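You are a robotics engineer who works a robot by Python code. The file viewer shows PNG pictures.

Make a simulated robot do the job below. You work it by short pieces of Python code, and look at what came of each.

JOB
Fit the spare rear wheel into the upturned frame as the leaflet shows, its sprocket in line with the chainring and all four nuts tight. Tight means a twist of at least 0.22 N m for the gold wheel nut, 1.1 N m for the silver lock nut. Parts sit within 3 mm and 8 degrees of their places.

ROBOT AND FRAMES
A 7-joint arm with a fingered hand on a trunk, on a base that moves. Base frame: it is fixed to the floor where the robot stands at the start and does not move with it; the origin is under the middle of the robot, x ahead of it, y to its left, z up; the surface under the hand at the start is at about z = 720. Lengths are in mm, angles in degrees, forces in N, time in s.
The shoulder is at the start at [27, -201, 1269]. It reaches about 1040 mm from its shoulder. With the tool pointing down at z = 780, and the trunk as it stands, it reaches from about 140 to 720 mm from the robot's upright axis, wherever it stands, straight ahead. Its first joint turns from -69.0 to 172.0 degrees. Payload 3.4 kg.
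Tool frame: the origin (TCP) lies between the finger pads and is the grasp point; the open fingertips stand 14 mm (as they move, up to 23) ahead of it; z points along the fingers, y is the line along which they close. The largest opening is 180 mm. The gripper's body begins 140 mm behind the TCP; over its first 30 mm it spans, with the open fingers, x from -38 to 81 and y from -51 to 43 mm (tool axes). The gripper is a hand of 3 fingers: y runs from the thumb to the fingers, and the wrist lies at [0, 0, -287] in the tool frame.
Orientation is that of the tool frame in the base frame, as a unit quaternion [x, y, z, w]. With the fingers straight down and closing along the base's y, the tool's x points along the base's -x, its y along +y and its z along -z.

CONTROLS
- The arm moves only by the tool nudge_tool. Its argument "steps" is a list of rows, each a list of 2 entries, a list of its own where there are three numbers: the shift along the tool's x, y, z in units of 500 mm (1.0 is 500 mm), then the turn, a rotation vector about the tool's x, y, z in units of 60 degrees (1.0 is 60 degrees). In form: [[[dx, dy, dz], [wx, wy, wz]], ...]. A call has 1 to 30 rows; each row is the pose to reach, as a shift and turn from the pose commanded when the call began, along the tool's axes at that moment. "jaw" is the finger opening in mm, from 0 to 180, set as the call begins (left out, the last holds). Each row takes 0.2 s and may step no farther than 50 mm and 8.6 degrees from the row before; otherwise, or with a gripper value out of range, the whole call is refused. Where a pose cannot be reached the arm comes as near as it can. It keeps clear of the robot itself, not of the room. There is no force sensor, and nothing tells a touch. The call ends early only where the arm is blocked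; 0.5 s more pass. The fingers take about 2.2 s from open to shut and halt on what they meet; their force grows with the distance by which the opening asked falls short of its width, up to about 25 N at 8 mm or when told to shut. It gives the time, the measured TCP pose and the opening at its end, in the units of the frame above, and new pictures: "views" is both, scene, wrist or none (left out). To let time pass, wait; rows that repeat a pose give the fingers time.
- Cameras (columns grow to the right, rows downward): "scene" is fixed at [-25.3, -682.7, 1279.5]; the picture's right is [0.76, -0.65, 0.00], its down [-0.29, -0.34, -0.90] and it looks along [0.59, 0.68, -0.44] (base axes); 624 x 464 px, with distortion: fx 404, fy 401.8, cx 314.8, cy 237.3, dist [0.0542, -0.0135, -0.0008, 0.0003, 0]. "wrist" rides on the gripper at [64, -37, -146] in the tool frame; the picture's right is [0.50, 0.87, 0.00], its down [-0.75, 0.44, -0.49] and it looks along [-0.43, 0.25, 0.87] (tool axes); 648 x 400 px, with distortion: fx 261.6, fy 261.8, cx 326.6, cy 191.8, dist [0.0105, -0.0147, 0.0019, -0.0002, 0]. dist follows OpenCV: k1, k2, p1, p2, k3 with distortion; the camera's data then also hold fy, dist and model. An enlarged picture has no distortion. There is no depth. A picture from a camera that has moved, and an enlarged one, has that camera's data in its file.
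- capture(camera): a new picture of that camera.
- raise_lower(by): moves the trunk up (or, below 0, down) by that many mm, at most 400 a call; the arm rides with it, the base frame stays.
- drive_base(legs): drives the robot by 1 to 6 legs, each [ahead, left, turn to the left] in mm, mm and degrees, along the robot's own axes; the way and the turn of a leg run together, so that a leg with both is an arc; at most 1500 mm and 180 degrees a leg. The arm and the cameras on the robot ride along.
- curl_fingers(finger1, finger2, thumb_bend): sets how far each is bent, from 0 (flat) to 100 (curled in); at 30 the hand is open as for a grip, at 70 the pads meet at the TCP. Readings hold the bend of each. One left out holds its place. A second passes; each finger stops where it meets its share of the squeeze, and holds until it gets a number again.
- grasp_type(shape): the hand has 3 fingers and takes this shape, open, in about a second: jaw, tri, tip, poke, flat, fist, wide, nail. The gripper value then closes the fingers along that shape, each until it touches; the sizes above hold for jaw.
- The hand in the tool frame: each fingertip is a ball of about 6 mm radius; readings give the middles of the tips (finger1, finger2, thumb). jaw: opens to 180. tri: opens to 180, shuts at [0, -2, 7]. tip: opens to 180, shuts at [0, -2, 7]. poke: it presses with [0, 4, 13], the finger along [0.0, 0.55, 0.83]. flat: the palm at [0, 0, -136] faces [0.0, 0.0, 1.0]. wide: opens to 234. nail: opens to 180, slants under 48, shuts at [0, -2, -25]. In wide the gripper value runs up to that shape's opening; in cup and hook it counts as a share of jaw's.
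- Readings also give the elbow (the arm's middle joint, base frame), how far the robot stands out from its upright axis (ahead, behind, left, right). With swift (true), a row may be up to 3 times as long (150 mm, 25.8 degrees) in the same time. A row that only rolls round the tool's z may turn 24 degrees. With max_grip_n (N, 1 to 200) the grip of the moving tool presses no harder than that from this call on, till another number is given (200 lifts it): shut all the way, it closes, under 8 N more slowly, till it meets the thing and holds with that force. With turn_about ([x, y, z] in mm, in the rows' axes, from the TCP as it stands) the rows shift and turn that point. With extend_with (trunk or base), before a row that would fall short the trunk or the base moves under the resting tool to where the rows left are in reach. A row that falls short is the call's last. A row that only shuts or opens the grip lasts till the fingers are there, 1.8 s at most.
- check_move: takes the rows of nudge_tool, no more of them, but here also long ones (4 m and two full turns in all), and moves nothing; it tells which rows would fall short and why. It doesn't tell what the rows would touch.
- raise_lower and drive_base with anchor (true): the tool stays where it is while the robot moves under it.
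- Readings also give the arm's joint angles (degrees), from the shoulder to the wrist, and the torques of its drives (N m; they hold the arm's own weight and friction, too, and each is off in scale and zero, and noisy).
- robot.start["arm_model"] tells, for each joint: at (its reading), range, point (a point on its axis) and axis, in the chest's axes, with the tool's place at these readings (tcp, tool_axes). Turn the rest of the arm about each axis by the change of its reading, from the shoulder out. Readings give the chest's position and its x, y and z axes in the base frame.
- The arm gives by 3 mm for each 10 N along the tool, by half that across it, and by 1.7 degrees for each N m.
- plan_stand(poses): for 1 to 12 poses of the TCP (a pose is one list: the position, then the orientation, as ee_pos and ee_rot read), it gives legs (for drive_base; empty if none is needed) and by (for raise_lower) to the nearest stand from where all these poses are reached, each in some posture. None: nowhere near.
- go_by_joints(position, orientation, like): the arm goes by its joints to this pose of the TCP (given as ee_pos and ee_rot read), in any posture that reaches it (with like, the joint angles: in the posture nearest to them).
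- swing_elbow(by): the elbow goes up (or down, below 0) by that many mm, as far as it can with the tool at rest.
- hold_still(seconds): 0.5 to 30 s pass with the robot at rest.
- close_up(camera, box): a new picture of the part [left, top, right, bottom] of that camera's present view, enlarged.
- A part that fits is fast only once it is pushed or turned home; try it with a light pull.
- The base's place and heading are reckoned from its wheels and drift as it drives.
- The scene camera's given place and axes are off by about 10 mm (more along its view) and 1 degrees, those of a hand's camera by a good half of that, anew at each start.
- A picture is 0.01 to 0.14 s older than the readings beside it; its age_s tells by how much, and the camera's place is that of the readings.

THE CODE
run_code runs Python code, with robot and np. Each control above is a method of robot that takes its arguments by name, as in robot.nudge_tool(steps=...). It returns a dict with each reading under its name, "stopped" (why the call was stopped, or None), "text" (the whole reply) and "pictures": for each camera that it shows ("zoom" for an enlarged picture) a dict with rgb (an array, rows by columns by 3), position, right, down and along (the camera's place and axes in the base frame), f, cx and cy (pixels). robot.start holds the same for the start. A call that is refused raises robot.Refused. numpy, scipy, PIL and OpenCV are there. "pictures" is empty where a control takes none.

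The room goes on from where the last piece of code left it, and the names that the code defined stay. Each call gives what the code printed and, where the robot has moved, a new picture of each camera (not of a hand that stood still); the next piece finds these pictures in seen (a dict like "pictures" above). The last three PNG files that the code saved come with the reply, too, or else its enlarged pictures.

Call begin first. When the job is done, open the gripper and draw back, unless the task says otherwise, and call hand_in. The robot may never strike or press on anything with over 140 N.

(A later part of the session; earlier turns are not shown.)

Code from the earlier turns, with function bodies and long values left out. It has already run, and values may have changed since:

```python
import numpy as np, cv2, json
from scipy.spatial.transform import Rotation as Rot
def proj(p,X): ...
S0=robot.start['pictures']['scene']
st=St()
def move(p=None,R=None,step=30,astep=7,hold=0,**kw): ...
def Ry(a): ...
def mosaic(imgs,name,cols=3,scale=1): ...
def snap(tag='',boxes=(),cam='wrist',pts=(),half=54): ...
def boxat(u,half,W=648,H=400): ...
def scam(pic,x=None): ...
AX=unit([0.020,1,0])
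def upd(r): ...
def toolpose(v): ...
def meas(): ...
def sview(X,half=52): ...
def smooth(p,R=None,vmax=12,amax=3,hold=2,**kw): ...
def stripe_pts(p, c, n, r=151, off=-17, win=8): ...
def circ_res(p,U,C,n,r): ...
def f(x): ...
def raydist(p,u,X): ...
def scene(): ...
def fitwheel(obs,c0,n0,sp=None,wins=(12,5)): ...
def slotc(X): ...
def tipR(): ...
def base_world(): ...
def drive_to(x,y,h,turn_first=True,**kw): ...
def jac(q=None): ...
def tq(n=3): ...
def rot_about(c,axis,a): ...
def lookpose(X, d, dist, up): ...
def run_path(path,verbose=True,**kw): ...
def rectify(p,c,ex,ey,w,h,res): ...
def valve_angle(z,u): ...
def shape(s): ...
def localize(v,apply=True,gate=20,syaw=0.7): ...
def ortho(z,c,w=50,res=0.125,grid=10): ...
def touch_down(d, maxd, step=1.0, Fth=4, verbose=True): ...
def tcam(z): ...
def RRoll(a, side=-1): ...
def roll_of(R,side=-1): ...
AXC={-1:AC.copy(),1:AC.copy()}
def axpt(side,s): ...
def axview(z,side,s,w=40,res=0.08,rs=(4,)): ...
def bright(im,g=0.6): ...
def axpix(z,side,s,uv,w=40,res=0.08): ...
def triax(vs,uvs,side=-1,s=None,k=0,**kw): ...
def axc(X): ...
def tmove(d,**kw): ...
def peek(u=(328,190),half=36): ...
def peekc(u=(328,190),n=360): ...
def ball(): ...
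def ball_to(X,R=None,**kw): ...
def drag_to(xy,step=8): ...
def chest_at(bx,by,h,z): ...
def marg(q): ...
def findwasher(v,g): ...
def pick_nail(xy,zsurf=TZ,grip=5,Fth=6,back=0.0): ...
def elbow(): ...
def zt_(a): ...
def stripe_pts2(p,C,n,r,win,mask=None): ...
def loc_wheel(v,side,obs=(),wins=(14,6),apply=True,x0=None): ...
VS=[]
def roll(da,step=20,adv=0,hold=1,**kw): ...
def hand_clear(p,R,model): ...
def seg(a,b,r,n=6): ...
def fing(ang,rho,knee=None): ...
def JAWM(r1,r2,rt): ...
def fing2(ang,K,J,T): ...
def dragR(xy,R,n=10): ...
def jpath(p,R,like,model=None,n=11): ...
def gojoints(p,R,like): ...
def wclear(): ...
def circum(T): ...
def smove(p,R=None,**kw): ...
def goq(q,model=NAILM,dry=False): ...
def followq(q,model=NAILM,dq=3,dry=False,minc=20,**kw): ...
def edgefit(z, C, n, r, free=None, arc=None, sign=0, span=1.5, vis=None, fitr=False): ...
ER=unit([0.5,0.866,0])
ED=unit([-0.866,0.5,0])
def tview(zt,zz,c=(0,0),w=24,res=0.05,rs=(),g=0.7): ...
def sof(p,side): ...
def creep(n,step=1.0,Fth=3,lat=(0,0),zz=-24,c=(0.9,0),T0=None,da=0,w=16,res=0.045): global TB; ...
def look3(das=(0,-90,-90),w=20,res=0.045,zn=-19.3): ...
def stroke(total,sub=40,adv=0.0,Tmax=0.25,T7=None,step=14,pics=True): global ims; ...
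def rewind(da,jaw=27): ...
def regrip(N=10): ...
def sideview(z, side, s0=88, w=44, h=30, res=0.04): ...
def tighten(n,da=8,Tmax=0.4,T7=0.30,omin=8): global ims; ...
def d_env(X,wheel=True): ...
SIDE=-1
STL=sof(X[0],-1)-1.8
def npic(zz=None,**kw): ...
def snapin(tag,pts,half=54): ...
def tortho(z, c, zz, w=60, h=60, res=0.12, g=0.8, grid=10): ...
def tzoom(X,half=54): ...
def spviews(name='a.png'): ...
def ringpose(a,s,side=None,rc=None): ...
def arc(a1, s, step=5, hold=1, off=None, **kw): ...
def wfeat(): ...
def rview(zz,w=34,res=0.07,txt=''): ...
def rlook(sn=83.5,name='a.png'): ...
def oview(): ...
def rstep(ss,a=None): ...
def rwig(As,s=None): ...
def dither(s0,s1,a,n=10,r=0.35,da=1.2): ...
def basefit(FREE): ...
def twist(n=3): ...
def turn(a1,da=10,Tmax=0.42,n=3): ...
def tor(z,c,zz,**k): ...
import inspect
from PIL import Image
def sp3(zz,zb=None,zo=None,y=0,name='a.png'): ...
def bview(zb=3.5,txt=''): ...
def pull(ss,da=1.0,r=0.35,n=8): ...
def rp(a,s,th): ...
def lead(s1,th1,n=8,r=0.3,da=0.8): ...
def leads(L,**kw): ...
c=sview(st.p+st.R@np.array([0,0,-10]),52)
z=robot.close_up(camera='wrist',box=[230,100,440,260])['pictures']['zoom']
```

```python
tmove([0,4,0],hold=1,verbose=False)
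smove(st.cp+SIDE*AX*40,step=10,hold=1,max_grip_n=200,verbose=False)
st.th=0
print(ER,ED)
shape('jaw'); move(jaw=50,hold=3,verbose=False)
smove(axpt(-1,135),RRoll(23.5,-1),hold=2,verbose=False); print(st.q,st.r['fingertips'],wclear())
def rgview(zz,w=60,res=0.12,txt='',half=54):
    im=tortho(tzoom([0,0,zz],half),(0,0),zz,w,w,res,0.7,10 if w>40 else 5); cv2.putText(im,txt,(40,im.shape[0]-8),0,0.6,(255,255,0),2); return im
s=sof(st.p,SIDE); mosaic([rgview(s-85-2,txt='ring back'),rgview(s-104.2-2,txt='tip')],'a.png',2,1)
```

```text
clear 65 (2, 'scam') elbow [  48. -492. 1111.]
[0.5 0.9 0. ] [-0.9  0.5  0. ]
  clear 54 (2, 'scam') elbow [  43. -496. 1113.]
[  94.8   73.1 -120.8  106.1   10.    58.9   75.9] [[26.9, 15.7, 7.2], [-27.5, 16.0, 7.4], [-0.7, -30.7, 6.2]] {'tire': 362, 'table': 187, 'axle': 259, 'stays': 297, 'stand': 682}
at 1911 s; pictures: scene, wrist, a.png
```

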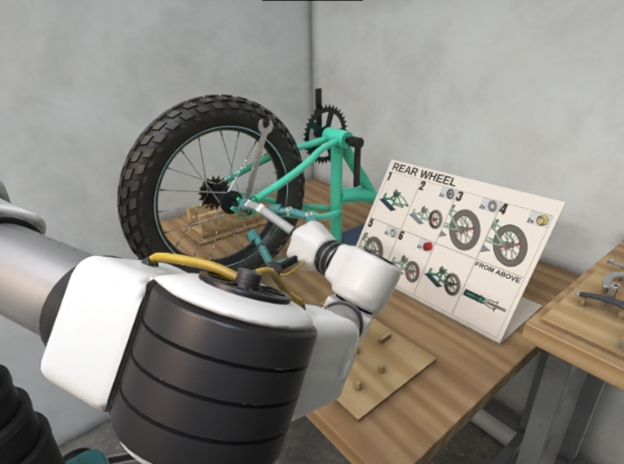

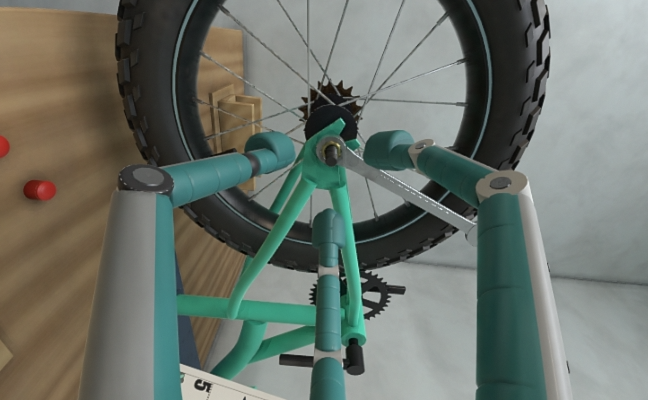

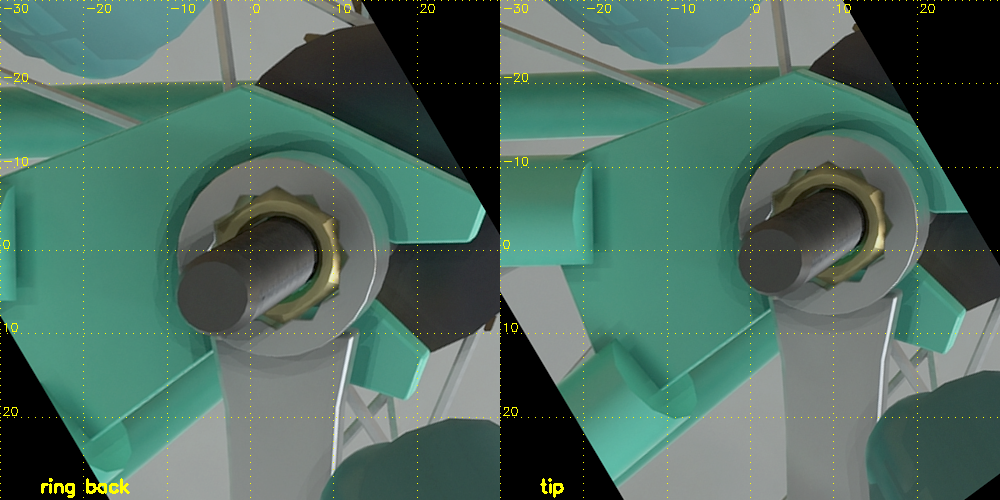

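```python
def tipviews(side,rolls,s=132,stip=None):
    global VS
    stip=(STL-2) if stip is None else stip
    VS=[]
    for b in rolls:
        move(axpt(side,s),RRoll(b,side),step=20,astep=8,hold=2,verbose=False) if Rot.from_matrix(st.cR.T@RRoll(b,side)).magnitude()<0.1 else roll(((b-roll_of(st.cR,side)+180)%360-180),hold=2,verbose=False)
        VS.append(snap('tip',pts=[axpt(side,stip)],half=40))
    mosaic([bright(axview(v['zc'][0],side,stip,w=24,res=0.06),0.6) for v in VS],'a.png',len(VS),1)
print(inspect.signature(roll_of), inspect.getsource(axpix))
tipviews(-1,[23.5,-96.5,-216.5],s=135)
print(st.q)
```

```text
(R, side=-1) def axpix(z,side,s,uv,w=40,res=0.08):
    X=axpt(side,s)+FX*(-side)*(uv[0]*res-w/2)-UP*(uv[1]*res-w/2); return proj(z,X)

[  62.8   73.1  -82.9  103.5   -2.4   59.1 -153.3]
at 1915 s; pictures: scene, wrist, a.png
```

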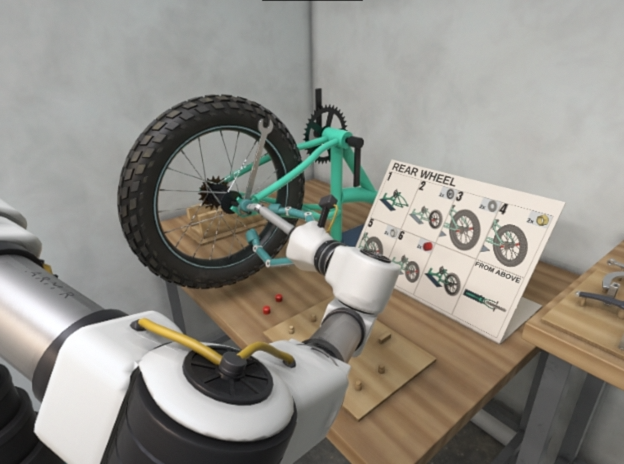

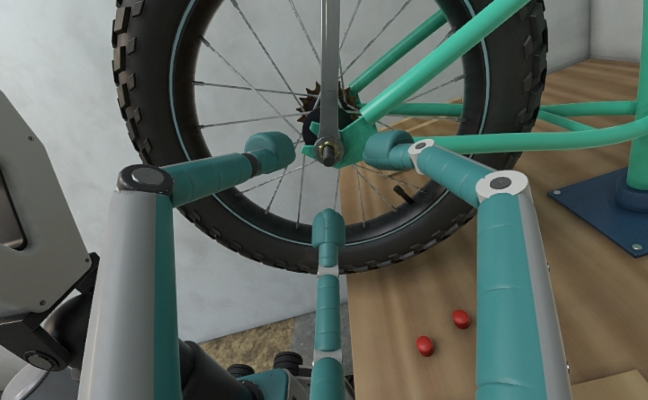

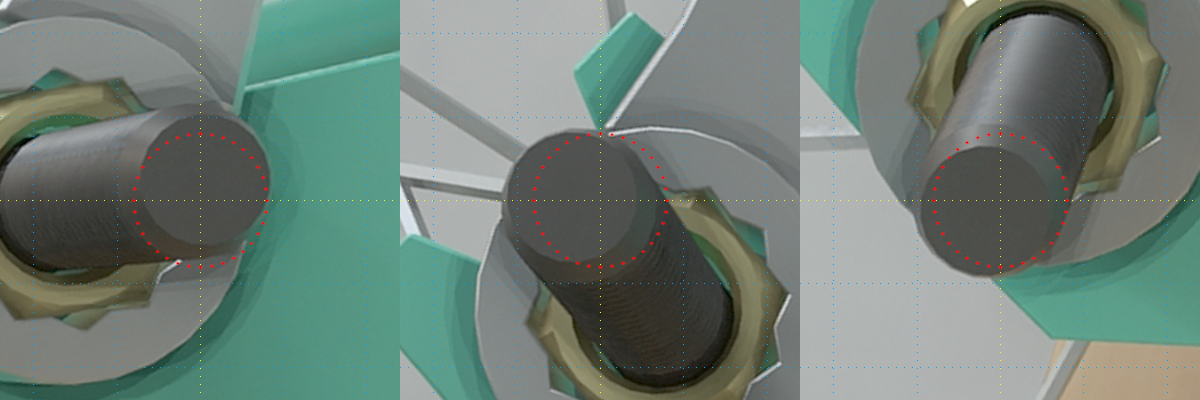

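```python
AXC[-1]=AXC[-1]+np.array([-0.52,0,0.28])
roll(240,hold=1,verbose=False)
def onax(s,b,it=2,**kw):
    # go to the axle's line and take out the arm's steady error
    p=axpt(SIDE,s); R=RRoll(b,SIDE); move(p+st.off,R,hold=2,verbose=False,**kw)
    for i in range(it):
        e=meas()[0]-p
        if np.linalg.norm(e)<0.45 or st.fail: break
        st.off=st.off-0.8*e; move(p+st.off,R,hold=2,verbose=False)
    st.s=s; st.b=b; print('s',round(sof(st.p,SIDE),1),'err',(st.p-p).round(1),'off',st.off.round(1),'q7',round(st.q[6]))
st.off=np.zeros(3); onax(104,23.5,step=8)
s=sof(st.p,SIDE); a=rgview(s-87,txt='s104')
onax(89.5,23.5,step=4); s=sof(st.p,SIDE); mosaic([a,rgview(s-87,txt='s89')],'a.png',2,1); print(st.r['fingertips'])
```

```text
s 104.8 err [-0.7 -0.8 -0.4] off [-0.1  0.4  2.4] q7 75
s 89.7 err [ 0.6 -0.2 -0.8] off [0.2 0.4 0.3] q7 73
[[26.9, 15.7, 7.2], [-26.4, 14.6, 7.1], [-0.7, -30.7, 6.2]]
at 1924 s; pictures: scene, wrist, a.png
```

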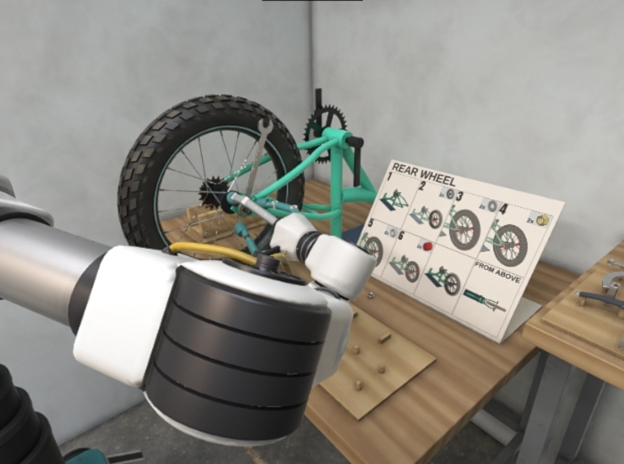

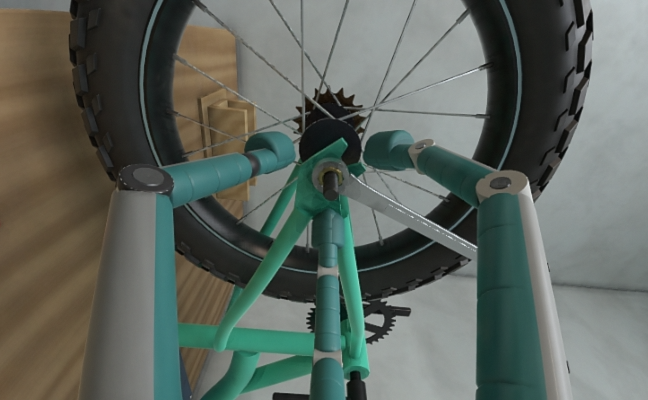

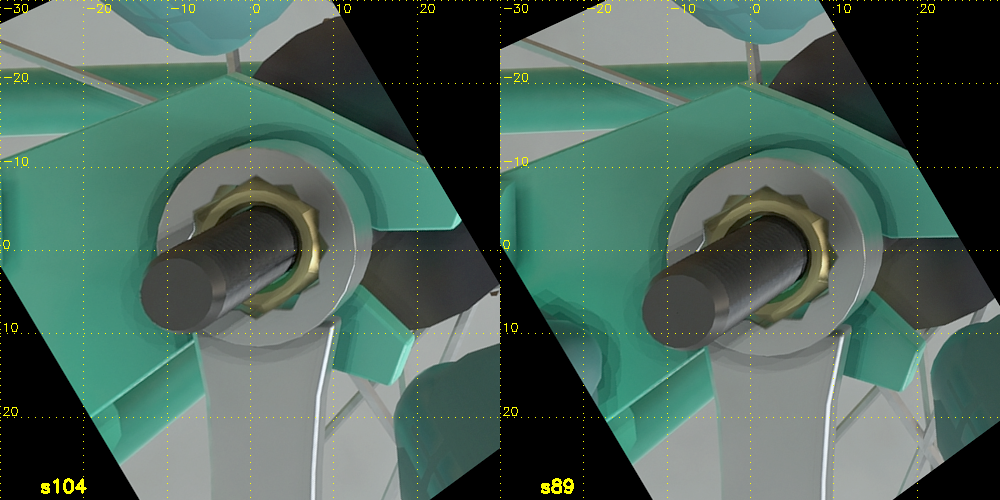

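```python
st.off=st.off+np.array([-0.5,0,0.6]); onax(88.3,23.5,it=0)
TB=tq(3); print(TB.round(2))
move(jaw=0,max_grip_n=10,hold=6,verbose=False); print(st.r['fingertips'],st.r['opening'],sof(st.p,SIDE)); print((tq(3)-TB).round(2))
s=sof(st.p,SIDE); a=rgview(s-87,txt='shut')
def sz(X=None,half=52):
    X=axpt(SIDE,85) if X is None else X
    return bright(robot.close_up(camera='scene',box=[int(round(x)) for x in boxat(proj(scam(S0),X),half,624,464)])['pictures']['zoom']['rgb'],0.8)
mosaic([a,cv2.resize(sz()[:,80:544],(500,500))],'a.png',2,1)
```

```text
s 89.4 err [ 0.5 -1.1 -0.4] off [-0.3  0.4  0.9] q7 73
[15.8 -1.6  8.8 -0.8  0.1  0.3  0.3]
[[14.3, 7.5, 7.0], [-14.6, 8.3, 6.9], [-0.5, -14.6, 6.0]] 21.4 88.61353157527007
[ 0.2  1.2  0.1 -1.1  0.2 -0.1  0. ]
at 1930 s; pictures: scene, wrist, a.png
```

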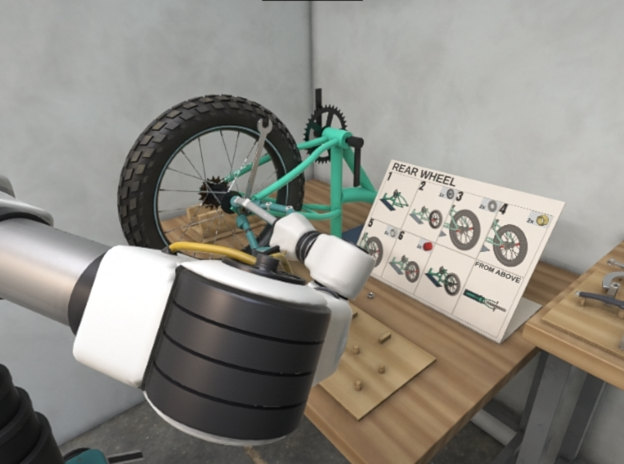

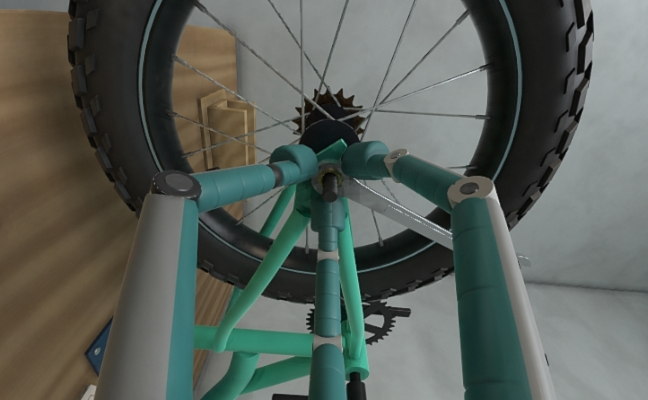

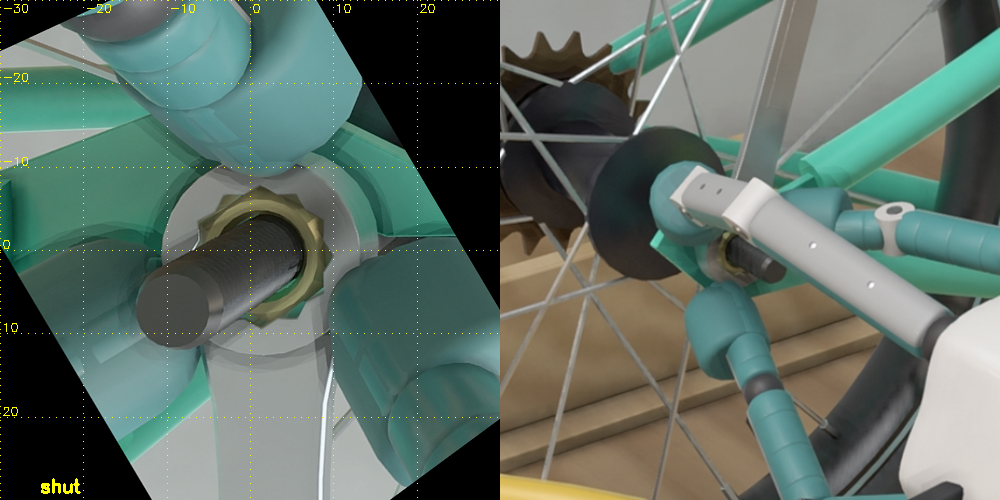

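```python
def axd(s1,b1=None,n=8,r=0.3,da=1.0):
    # dithered move along the axle, hand on the axle's line
    b1=st.b if b1 is None else b1; s0,b0=st.s,st.b; path=[]
    for t in range(n):
        f=min(1,(t+1)/(n-2)); R=RRoll(b0+(b1-b0)*f+da*np.sin(t*0.9),SIDE)
        path.append((axpt(SIDE,s0+(s1-s0)*f)+st.off+R@np.array([r*np.cos(t*1.3),r*np.sin(t*1.3),0]),R))
    path+=[(axpt(SIDE,s1)+st.off,RRoll(b1,SIDE))]*2; run_path(path,verbose=False); st.s,st.b=s1,b1
def endview(): return bright(robot.close_up(camera='wrist',box=[470,220,570,300])['pictures']['zoom']['rgb'],0.8)
def axds(ss,zz=1.6,**kw):
    A=[];B=[]; g=jac()[:3].T@st.cR[:,2]
    for s in ss:
        b=None
        if isinstance(s,tuple): s,b=s
        axd(s,b,**kw); sm=sof(st.p,SIDE); T=np.array(st.r['joint torques']); Fp=g[:6]@(T-TB)[:6]/(g[:6]@g[:6])
        A.append(rgview(zz,40,0.11,'%.1f/%.1f b%.0f'%(sm,s,st.b),40)); B.append(cv2.resize(endview(),(A[-1].shape[1],A[-1].shape[1]*4//5))); print(round(sm,1),'F',round(Fp,1),(T-TB)[4:].round(2),st.r['fingertips'],st.r['opening'])
    mosaic(A+B,'a.png',len(A),1)
axds([90.3,92.3,94.3])
```

```text
91.3 F -0.5 [0.3 0.3 0. ] [[13.1, 8.7, 7.2], [-14.3, 9.3, 7.3], [-0.5, -14.6, 6.0]] 21.5
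91.3 F -3.1 [-0.3 -0.6  0. ] [[13.1, 8.7, 7.2], [-14.3, 9.3, 7.3], [0.3, -16.1, 5.8]] 21.9
94.6 F -3.5 [-0.3 -0.6 -0. ] [[13.1, 8.7, 7.2], [-14.8, 8.2, 7.1], [0.3, -16.1, 5.8]] 21.5
at 1937 s; pictures: scene, wrist, a.png
```

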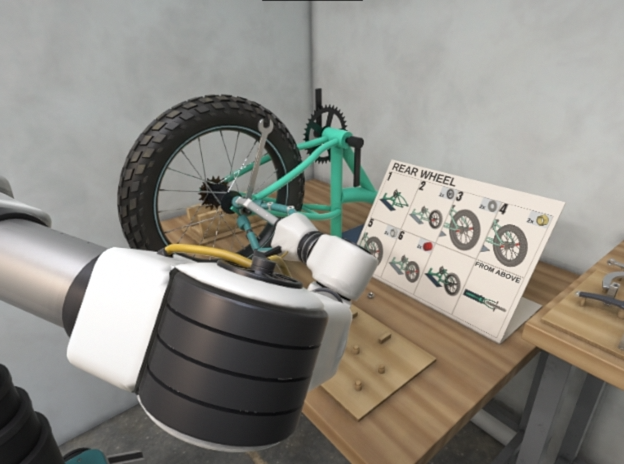

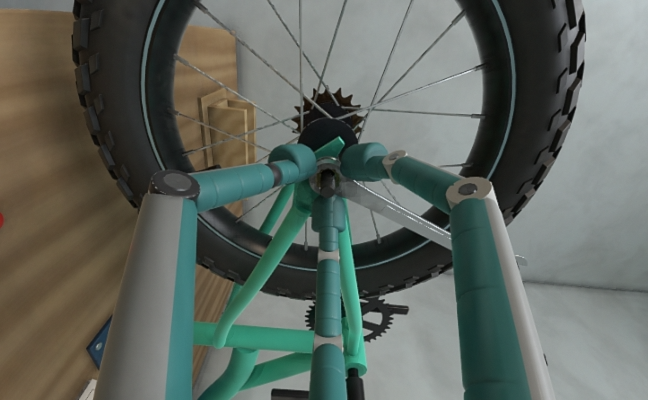

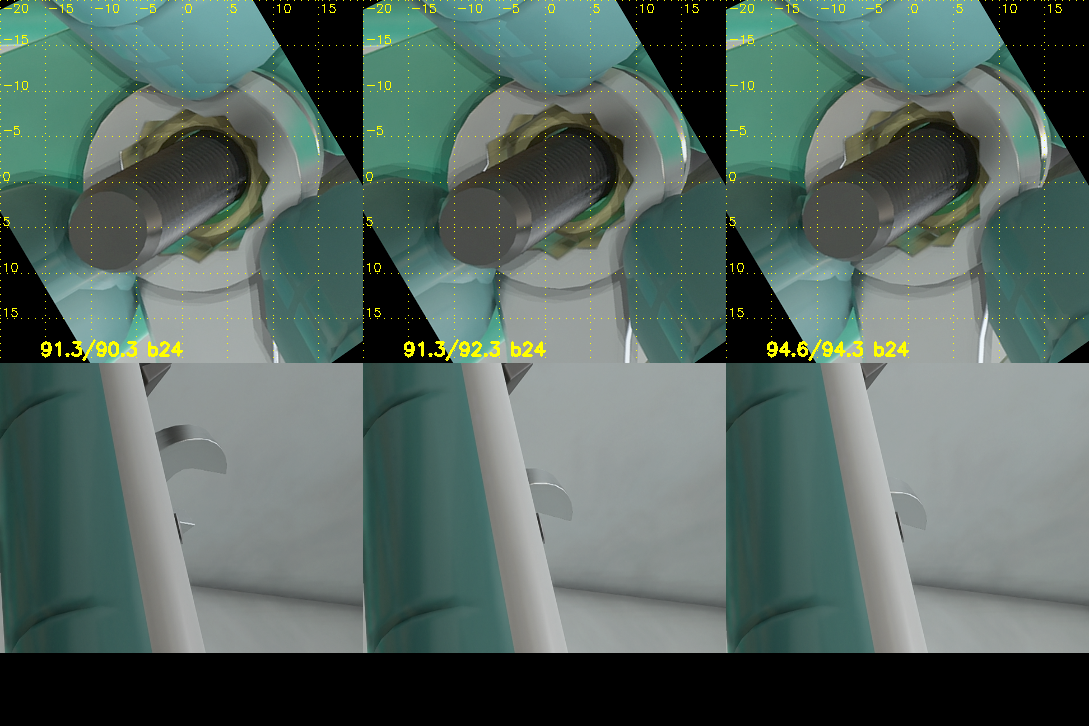

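```python
axds([96.5,99,(99.5,10)])
```

```text
97.4 F -0.8 [ 0.1  0.2 -0.1] [[14.9, 6.0, 7.8], [-11.8, 7.4, 6.3], [-0.2, -17.8, 6.6]] 21.3
99.2 F -2.0 [ 0.1  0.1 -0. ] [[13.6, 8.1, 7.1], [-14.5, 5.7, 6.9], [-0.2, -17.8, 6.6]] 20.9
100.5 F -2.3 [0.1 0.1 0.1] [[13.6, 8.1, 7.1], [-12.1, 7.8, 6.9], [-0.2, -15.6, 6.5]] 21.3
at 1944 s; pictures: scene, wrist, a.png
```

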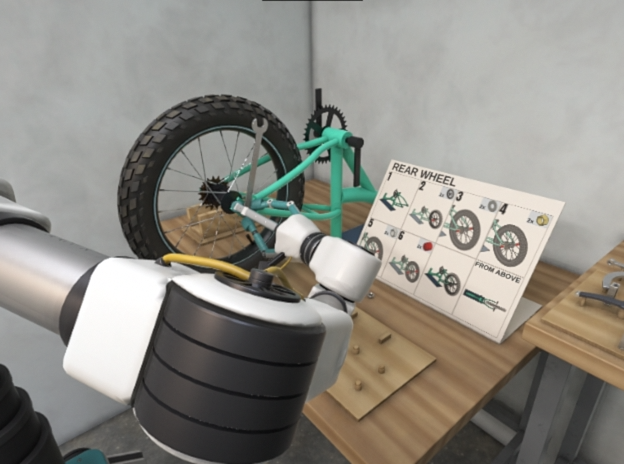

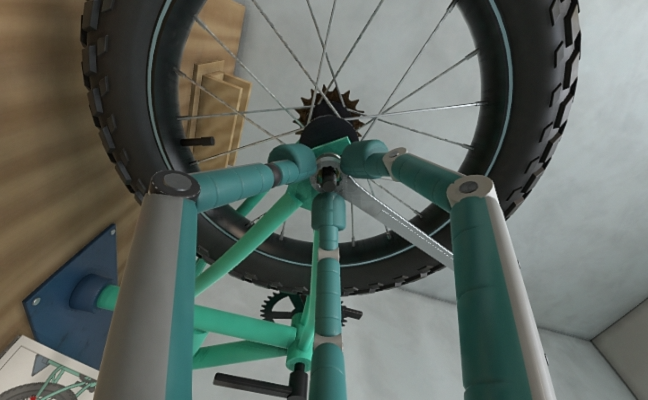

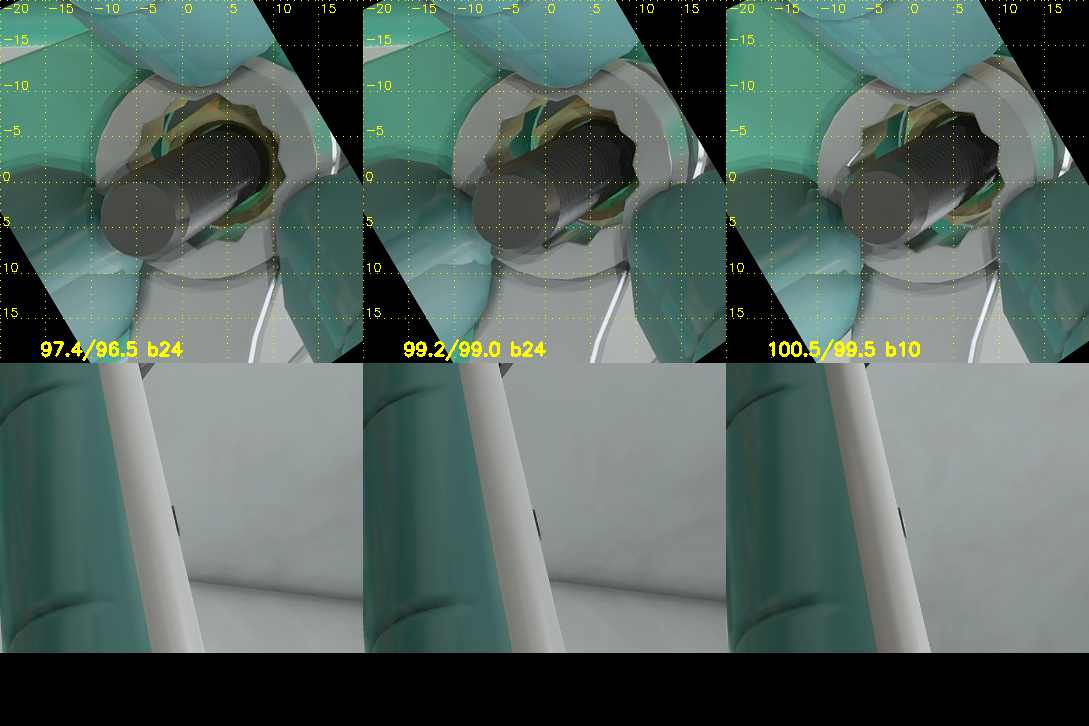

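```python
def axroll(b1,s=None,step=6):
    s=st.s if s is None else s; n=max(1,int(np.ceil(abs(b1-st.b)/step)))
    path=[(axpt(SIDE,st.s+(s-st.s)*i/n)+st.off,RRoll(st.b+(b1-st.b)*i/n,SIDE)) for i in range(1,n+1)]
    run_path(path+[path[-1]]*2,verbose=False); st.b=b1; st.s=s
def hview(zz=4,txt=''):
    z=robot.close_up(camera='wrist',box=[300,140,480,290])['pictures']['zoom']
    im=tortho(z,(0,45),zz,130,130,0.26,0.8,10); cv2.putText(im,txt,(40,im.shape[0]-8),0,0.6,(255,255,0),2); return im
st.off=st.off+np.array([0,0.3,0]); a=hview(txt='b%.0f'%st.b)
axroll(-85); print(st.r['fingertips'],st.r['opening'],(st.p-axpt(SIDE,st.s)).round(1))
mosaic([a,hview(txt='b%.0f'%st.b),rgview(1.6,40,0.08,half=40)],'a.png',3,1)
```

```text
[[15.3, 7.6, 8.1], [-12.1, 7.8, 6.9], [-0.2, -15.6, 6.5]] 21.7 [ 0.3 -1.1 -0.1]
at 1948 s; pictures: scene, wrist, a.png
```

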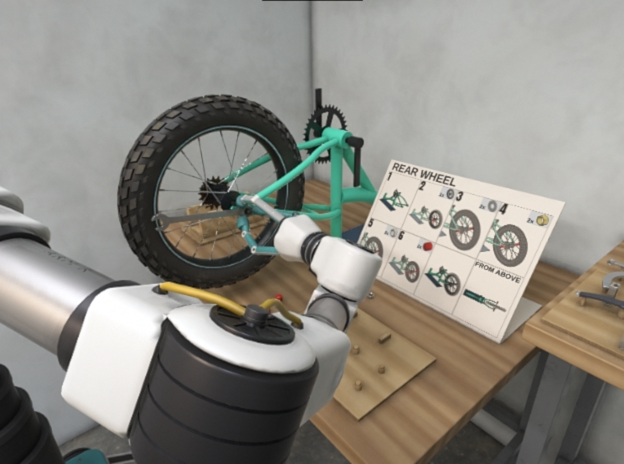

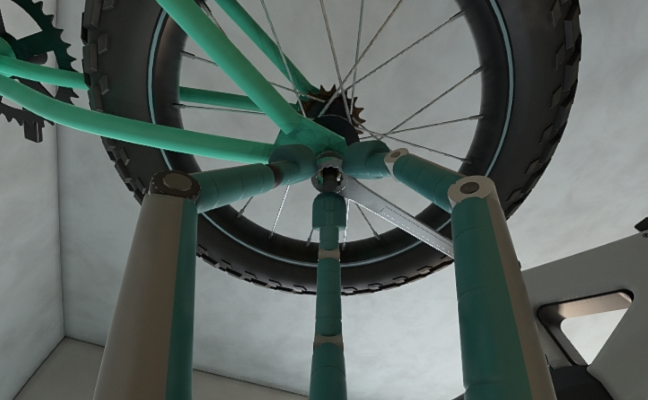

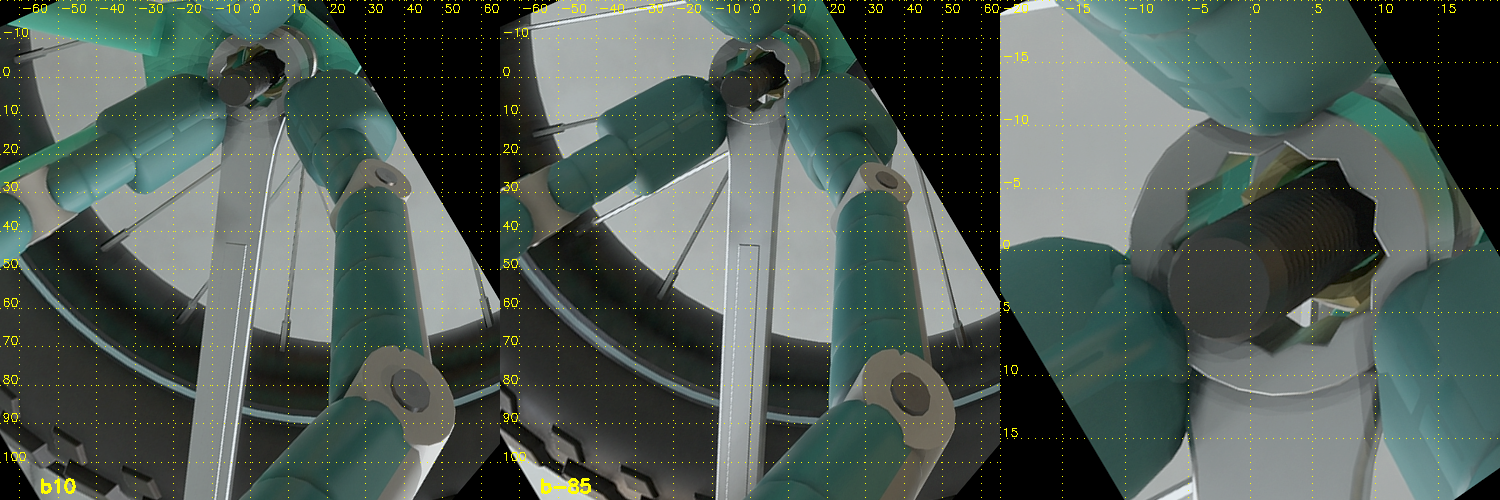

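```python
RC=np.array([1.0,-1.0,0])
def axp(s,b):
    R=RRoll(b,SIDE); return axpt(SIDE,s)+st.off-R@RC,R
def axroll(b1,s=None,step=6,**kw):
    s=st.s if s is None else s; n=max(1,int(np.ceil(abs(b1-st.b)/step)),int(np.ceil(abs(s-st.s)/6)))
    path=[axp(st.s+(s-st.s)*i/n,st.b+(b1-st.b)*i/n) for i in range(1,n+1)]
    run_path(path+[path[-1]]*2,verbose=False,**kw); st.b=b1; st.s=s
def axd(s1,b1=None,n=8,r=0.3,da=1.0):
    b1=st.b if b1 is None else b1; s0,b0=st.s,st.b; path=[]
    for t in range(n):
        f=min(1,(t+1)/(n-2)); p,R=axp(s0+(s1-s0)*f,b0+(b1-b0)*f+da*np.sin(t*0.9))
        path.append((p+R@np.array([r*np.cos(t*1.3),r*np.sin(t*1.3),0]),R))
    path+=[axp(s1,b1)]*2; run_path(path,verbose=False); st.s,st.b=s1,b1
def axds(ss,zz=1.6,Fmax=7,**kw):
    A=[]; g=jac()[:3].T@st.cR[:,2]
    for s in ss:
        b=None
        if isinstance(s,tuple): s,b=s
        axd(s,b,**kw); sm=sof(st.p,SIDE); T=np.array(st.r['joint torques']); Fp=g[:6]@(T-TB)[:6]/(g[:6]@g[:6])
        A.append(rgview(zz,40,0.1,'%.1f/%.1f b%.0f F%.1f'%(sm,s,st.b,Fp),40)); print(round(sm,1),'F',round(Fp,1),(T-TB)[4:].round(2),st.r['fingertips'],st.r['opening'],(st.p-st.cp).round(1))
        if Fp>Fmax: break
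    A.append(cv2.resize(hview(),(400,400))); mosaic(A,'a.png',min(3,len(A)),1)
axroll(-100,99.5); axd(98.5); TB=tq(3); print((st.p-axpt(SIDE,st.s)+st.R@RC).round(1),st.off)
axds([96.5,95,93.5],n=10,da=2.5,r=0.4,Fmax=5)
```

```text
[0.3 0.9 0.1] [-0.3  0.7  0.9]
96.8 F 0.2 [ 0.1 -0.1 -0. ] [[13.8, 7.5, 6.7], [-13.5, 7.6, 6.2], [1.0, -15.9, 6.3]] 21.1 [ 0.2 -1.  -0.8]
94.9 F 0.7 [ 0.  0. -0.] [[12.7, 6.6, 6.8], [-13.5, 7.6, 6.2], [-0.4, -16.3, 5.6]] 21.0 [-0.8 -0.5 -1. ]
94.6 F 4.0 [ 0.1  0.1 -0. ] [[15.4, 7.6, 7.0], [-13.5, 7.6, 6.2], [0.2, -14.2, 5.1]] 21.9 [-0.2 -1.8  0.4]
at 1960 s; pictures: scene, wrist, a.png
```

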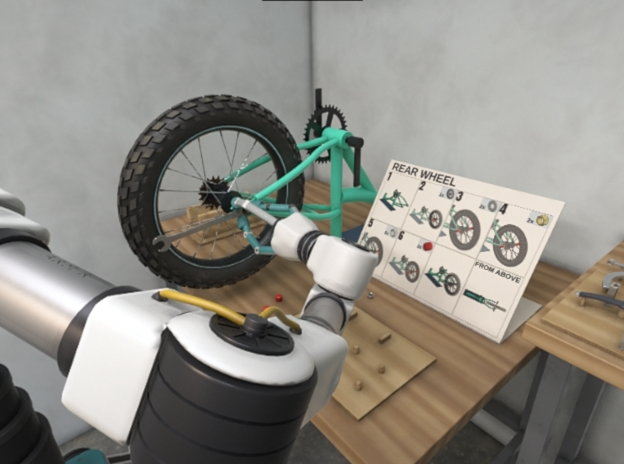

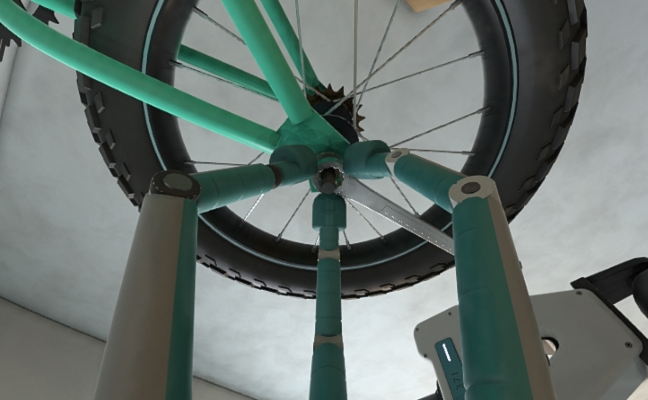

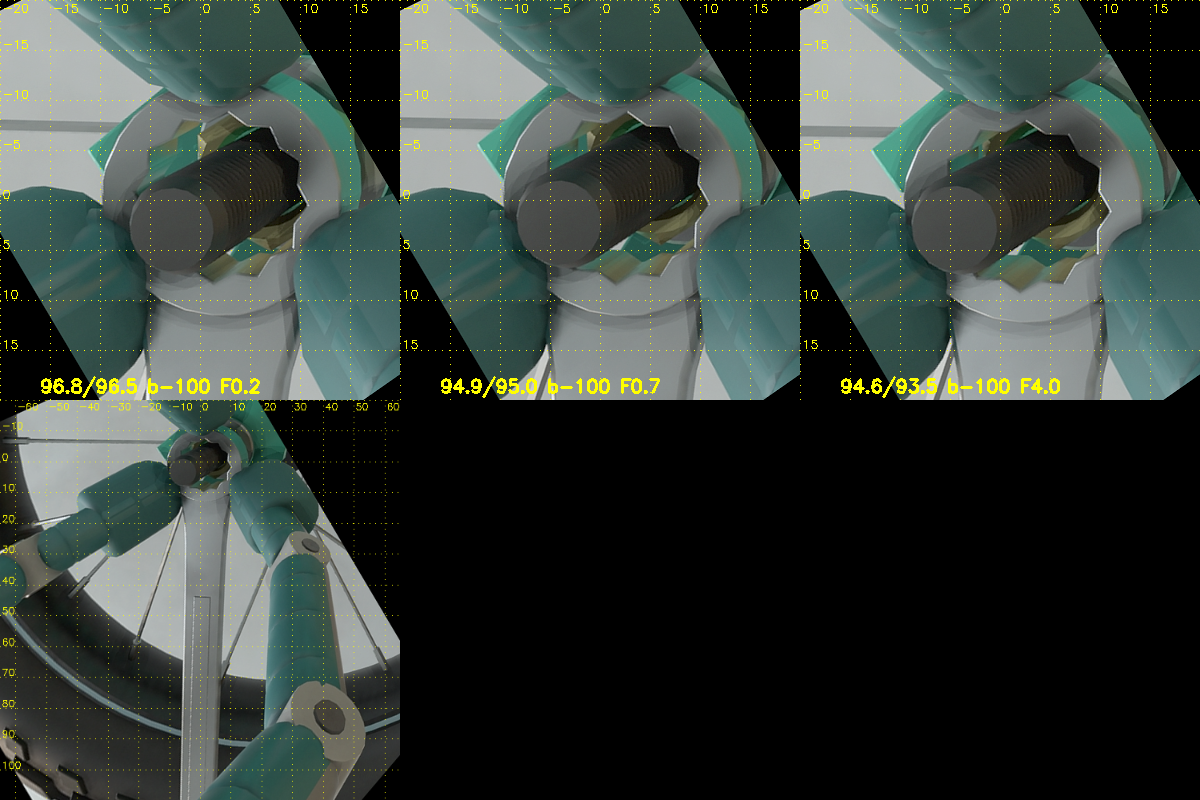

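```python
axds([(93,-96),(93,-92),(93,-100),(93,-104),(93,-108)],n=10,da=1.5,r=0.6,Fmax=9)
```

```text
94.5 F 2.2 [-0.2 -0.5 -0. ] [[13.8, 9.0, 7.2], [-13.5, 7.6, 6.2], [0.2, -14.2, 5.1]] 21.1 [-0.1 -2.2  0.6]
93.3 F 0.8 [-0.1  0.2  0. ] [[13.8, 7.0, 6.9], [-13.5, 7.6, 6.2], [0.2, -16.1, 5.6]] 21.9 [ 0.8 -1.  -1.4]
93.7 F -0.6 [ 0.6  0.4 -0.1] [[13.7, 7.7, 7.5], [-14.0, 6.4, 7.5], [0.2, -16.1, 5.6]] 21.8 [ 1.3 -1.4 -1.2]
93.4 F 2.7 [ 0.1  0.7 -0.2] [[13.3, 8.1, 6.2], [-13.7, 6.6, 6.9], [-0.2, -16.9, 5.8]] 21.9 [ 1.  -1.1 -1.6]
93.5 F 3.0 [-0.3  0.1 -0.2] [[13.7, 8.3, 8.5], [-13.1, 7.0, 7.1], [-0.5, -15.0, 6.3]] 21.5 [ 0.9 -1.2 -0.6]
at 1974 s; pictures: scene, wrist, a.png
```

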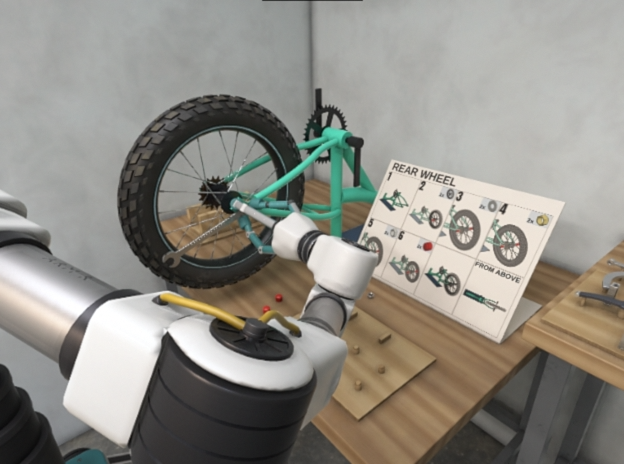

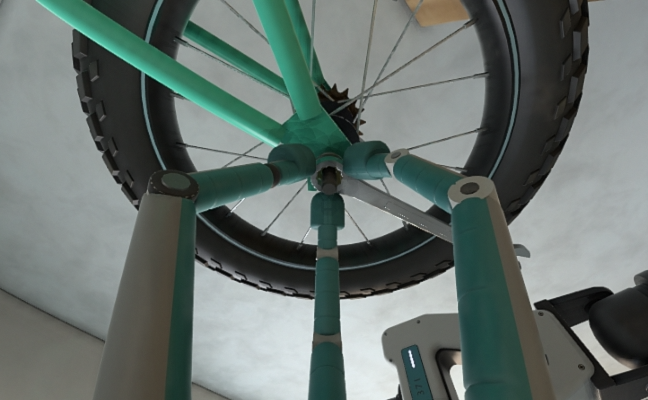

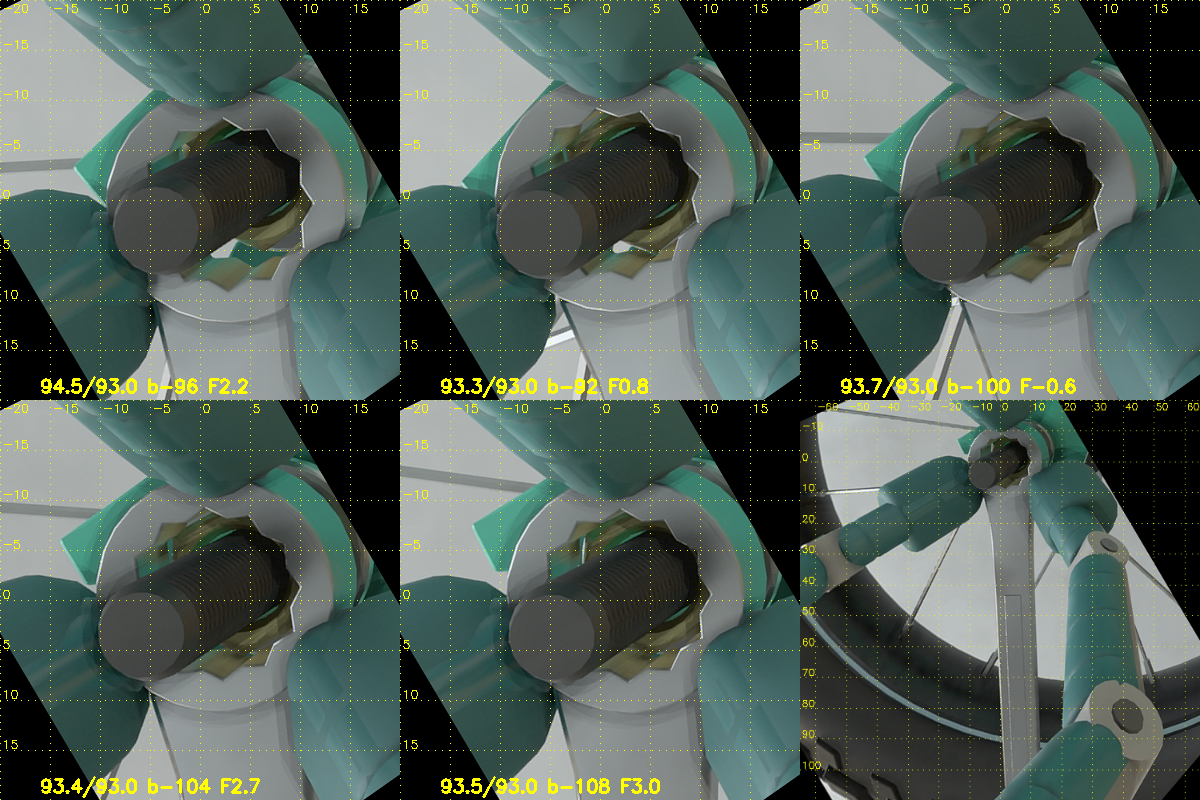

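```python
axds([(91.5,-104),(90,-102),(88.5,-102)],n=10,da=1.5,r=0.5,Fmax=7)
```

```text
93.1 F 3.8 [-0.1  0.7 -0.2] [[14.4, 6.4, 7.5], [-12.8, 8.4, 7.2], [-0.1, -16.8, 6.2]] 23.0 [ 0.9 -2.3 -0.7]
92.0 F 6.6 [-0.   0.3 -0.2] [[14.4, 6.4, 7.5], [-13.1, 6.8, 6.9], [0.0, -15.6, 6.1]] 22.7 [ 0.8 -2.7 -0.7]
91.5 F 7.9 [-0.4  0.4 -0.1] [[14.3, 7.3, 7.3], [-13.1, 6.8, 6.9], [-0.5, -17.6, 5.3]] 23.2 [ 0.4 -3.7 -1. ]
at 1982 s; pictures: scene, wrist, a.png
```

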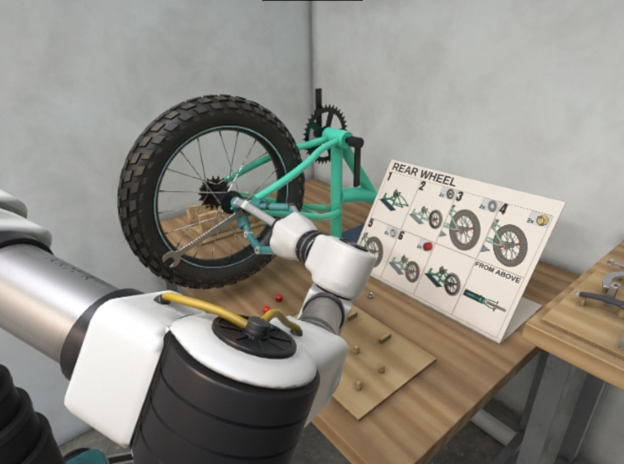

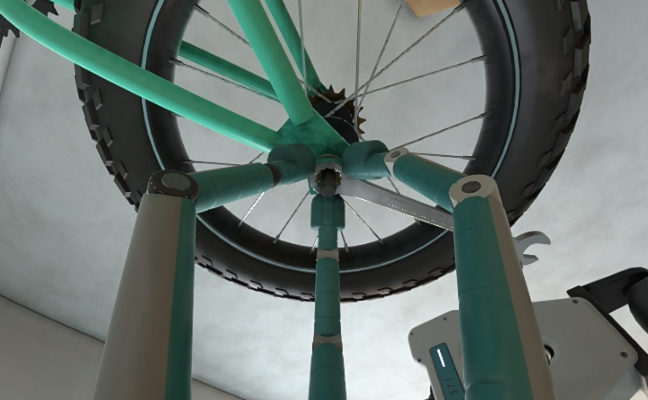

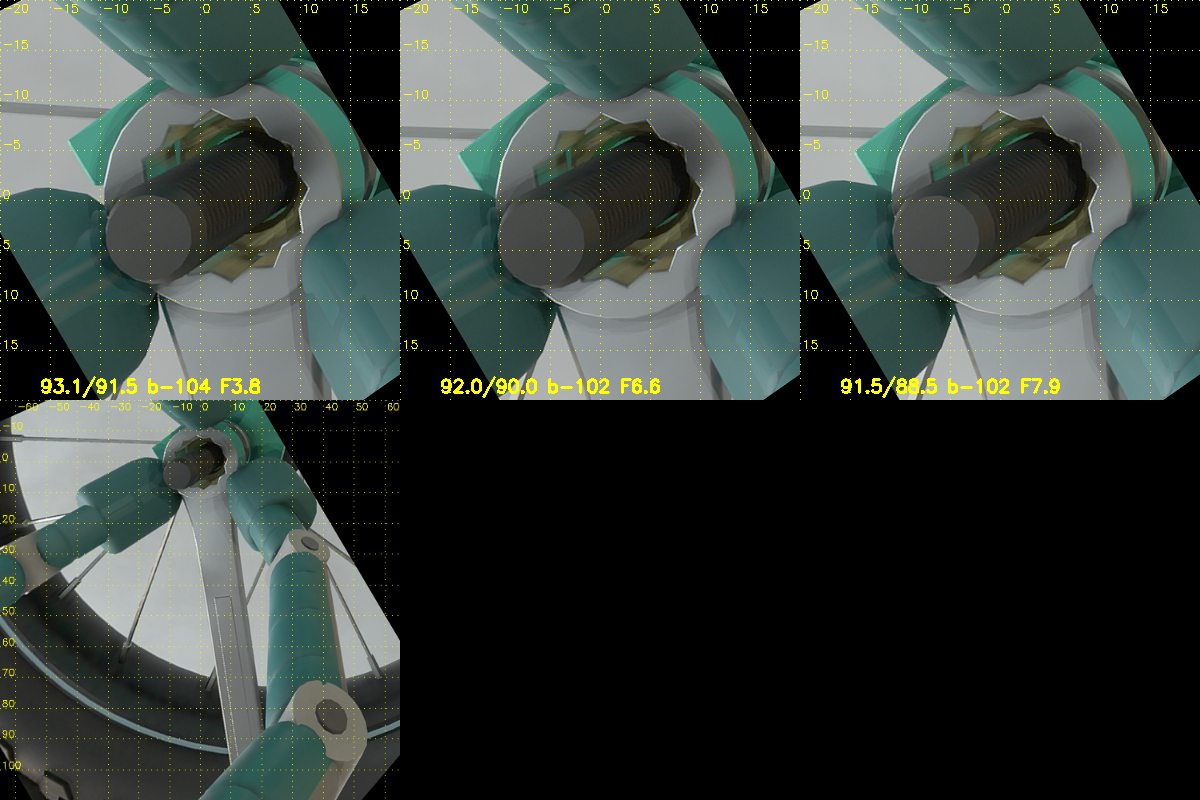

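```python
axds([(95.5,-102),(95.5,-93),(93.5,-92),(92,-92),(90.5,-92)],n=10,da=1.5,r=0.5,Fmax=7)
```

```text
93.3 F -2.0 [ 0.4  1.  -0.1] [[14.6, 6.6, 6.9], [-13.1, 6.8, 6.9], [0.3, -16.8, 6.6]] 21.6 [-0.2  1.5 -1.7]
94.8 F 1.3 [-0.   0.1 -0.1] [[13.9, 6.3, 7.3], [-13.1, 6.8, 6.9], [0.6, -16.1, 6.2]] 21.2 [-0.7  0.1 -0.4]
92.7 F -0.2 [ 0.2 -0.  -0.1] [[13.9, 6.3, 7.3], [-13.1, 6.8, 6.9], [0.6, -16.1, 6.2]] 21.6 [ 1.1  0.1 -1.8]
92.7 F 0.5 [ 0.2  0.2 -0. ] [[13.9, 6.3, 7.3], [-13.1, 6.8, 6.9], [0.6, -16.1, 6.2]] 21.8 [ 1.1 -1.4 -1.2]
90.0 F 1.6 [ 0.   0.4 -0.1] [[13.9, 6.3, 7.3], [-13.1, 6.8, 6.9], [0.6, -16.1, 6.2]] 21.9 [ 0.3 -0.2 -2. ]
at 1996 s; pictures: scene, wrist, a.png
```

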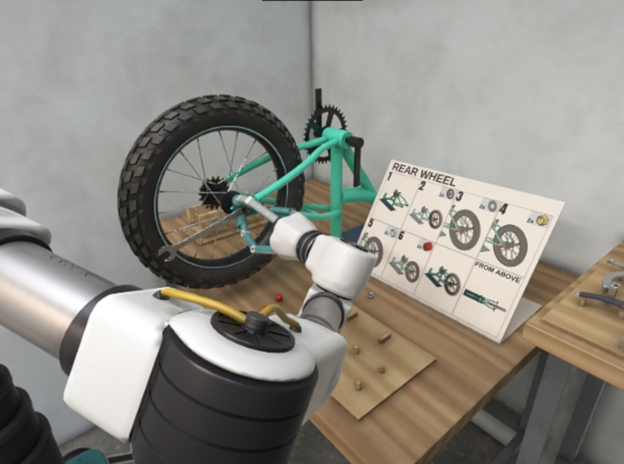

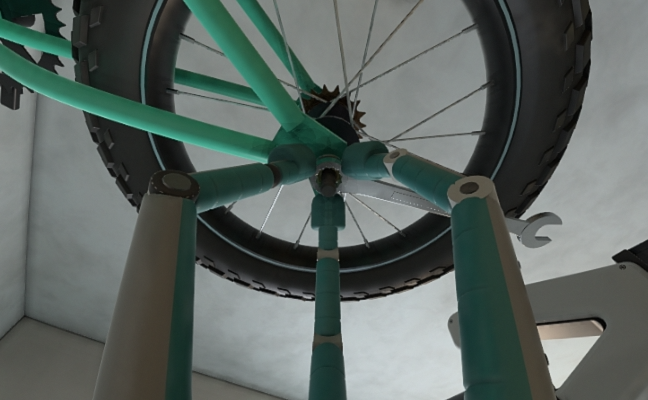

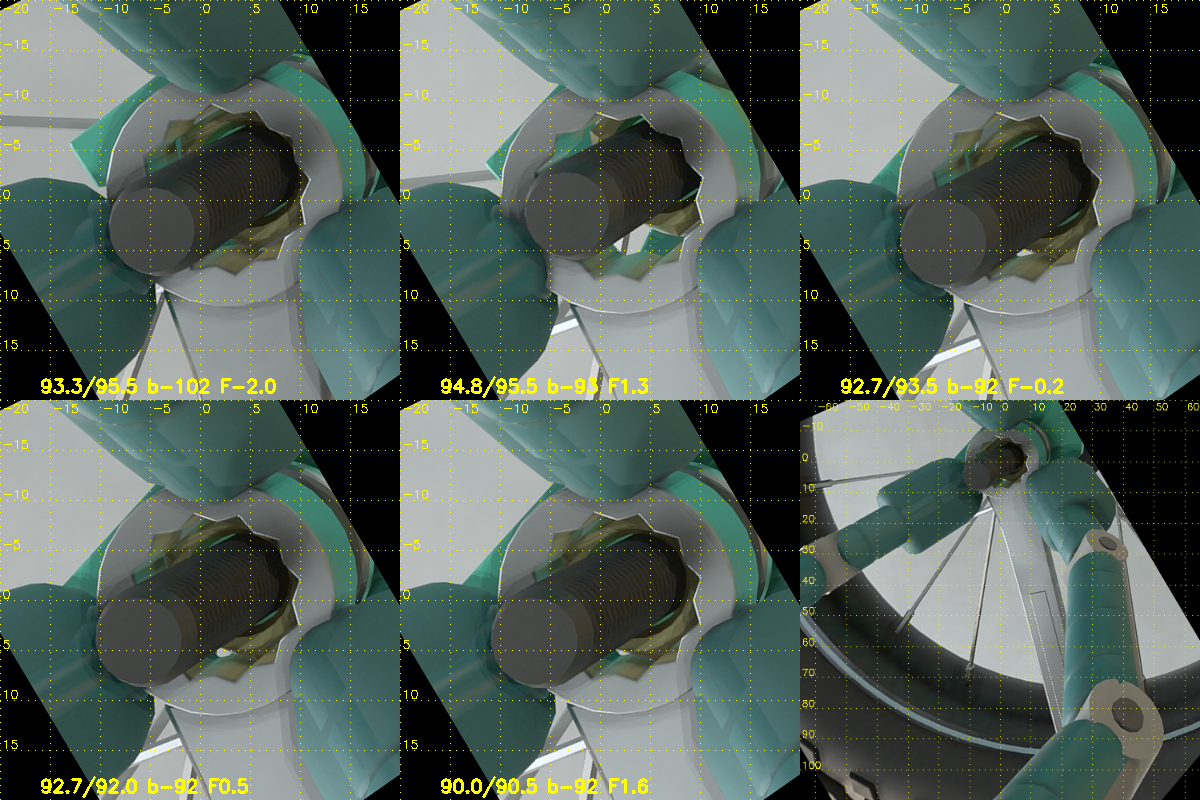

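```python
print(sof(meas()[0],SIDE),sof(st.p,SIDE),sof(st.cp,SIDE),(tq(4)-TB).round(2))
Image.fromarray(cv2.resize(sz(half=30),None,fx=1.5,fy=1.5)).save('b.png')
z=robot.close_up(camera='wrist',box=[290,150,370,210])['pictures']['zoom']; Image.fromarray(cv2.resize(bright(z['rgb'],0.55),None,fx=1.5,fy=1.5)).save('a.png')
```

```text
91.02112977809806 90.03156291962618 89.81489483714704 [ 0.5 -0.4  0.7  1.5  0.1  0.6 -0. ]
at 1997 s; pictures: scene, wrist, b.png, a.png
```

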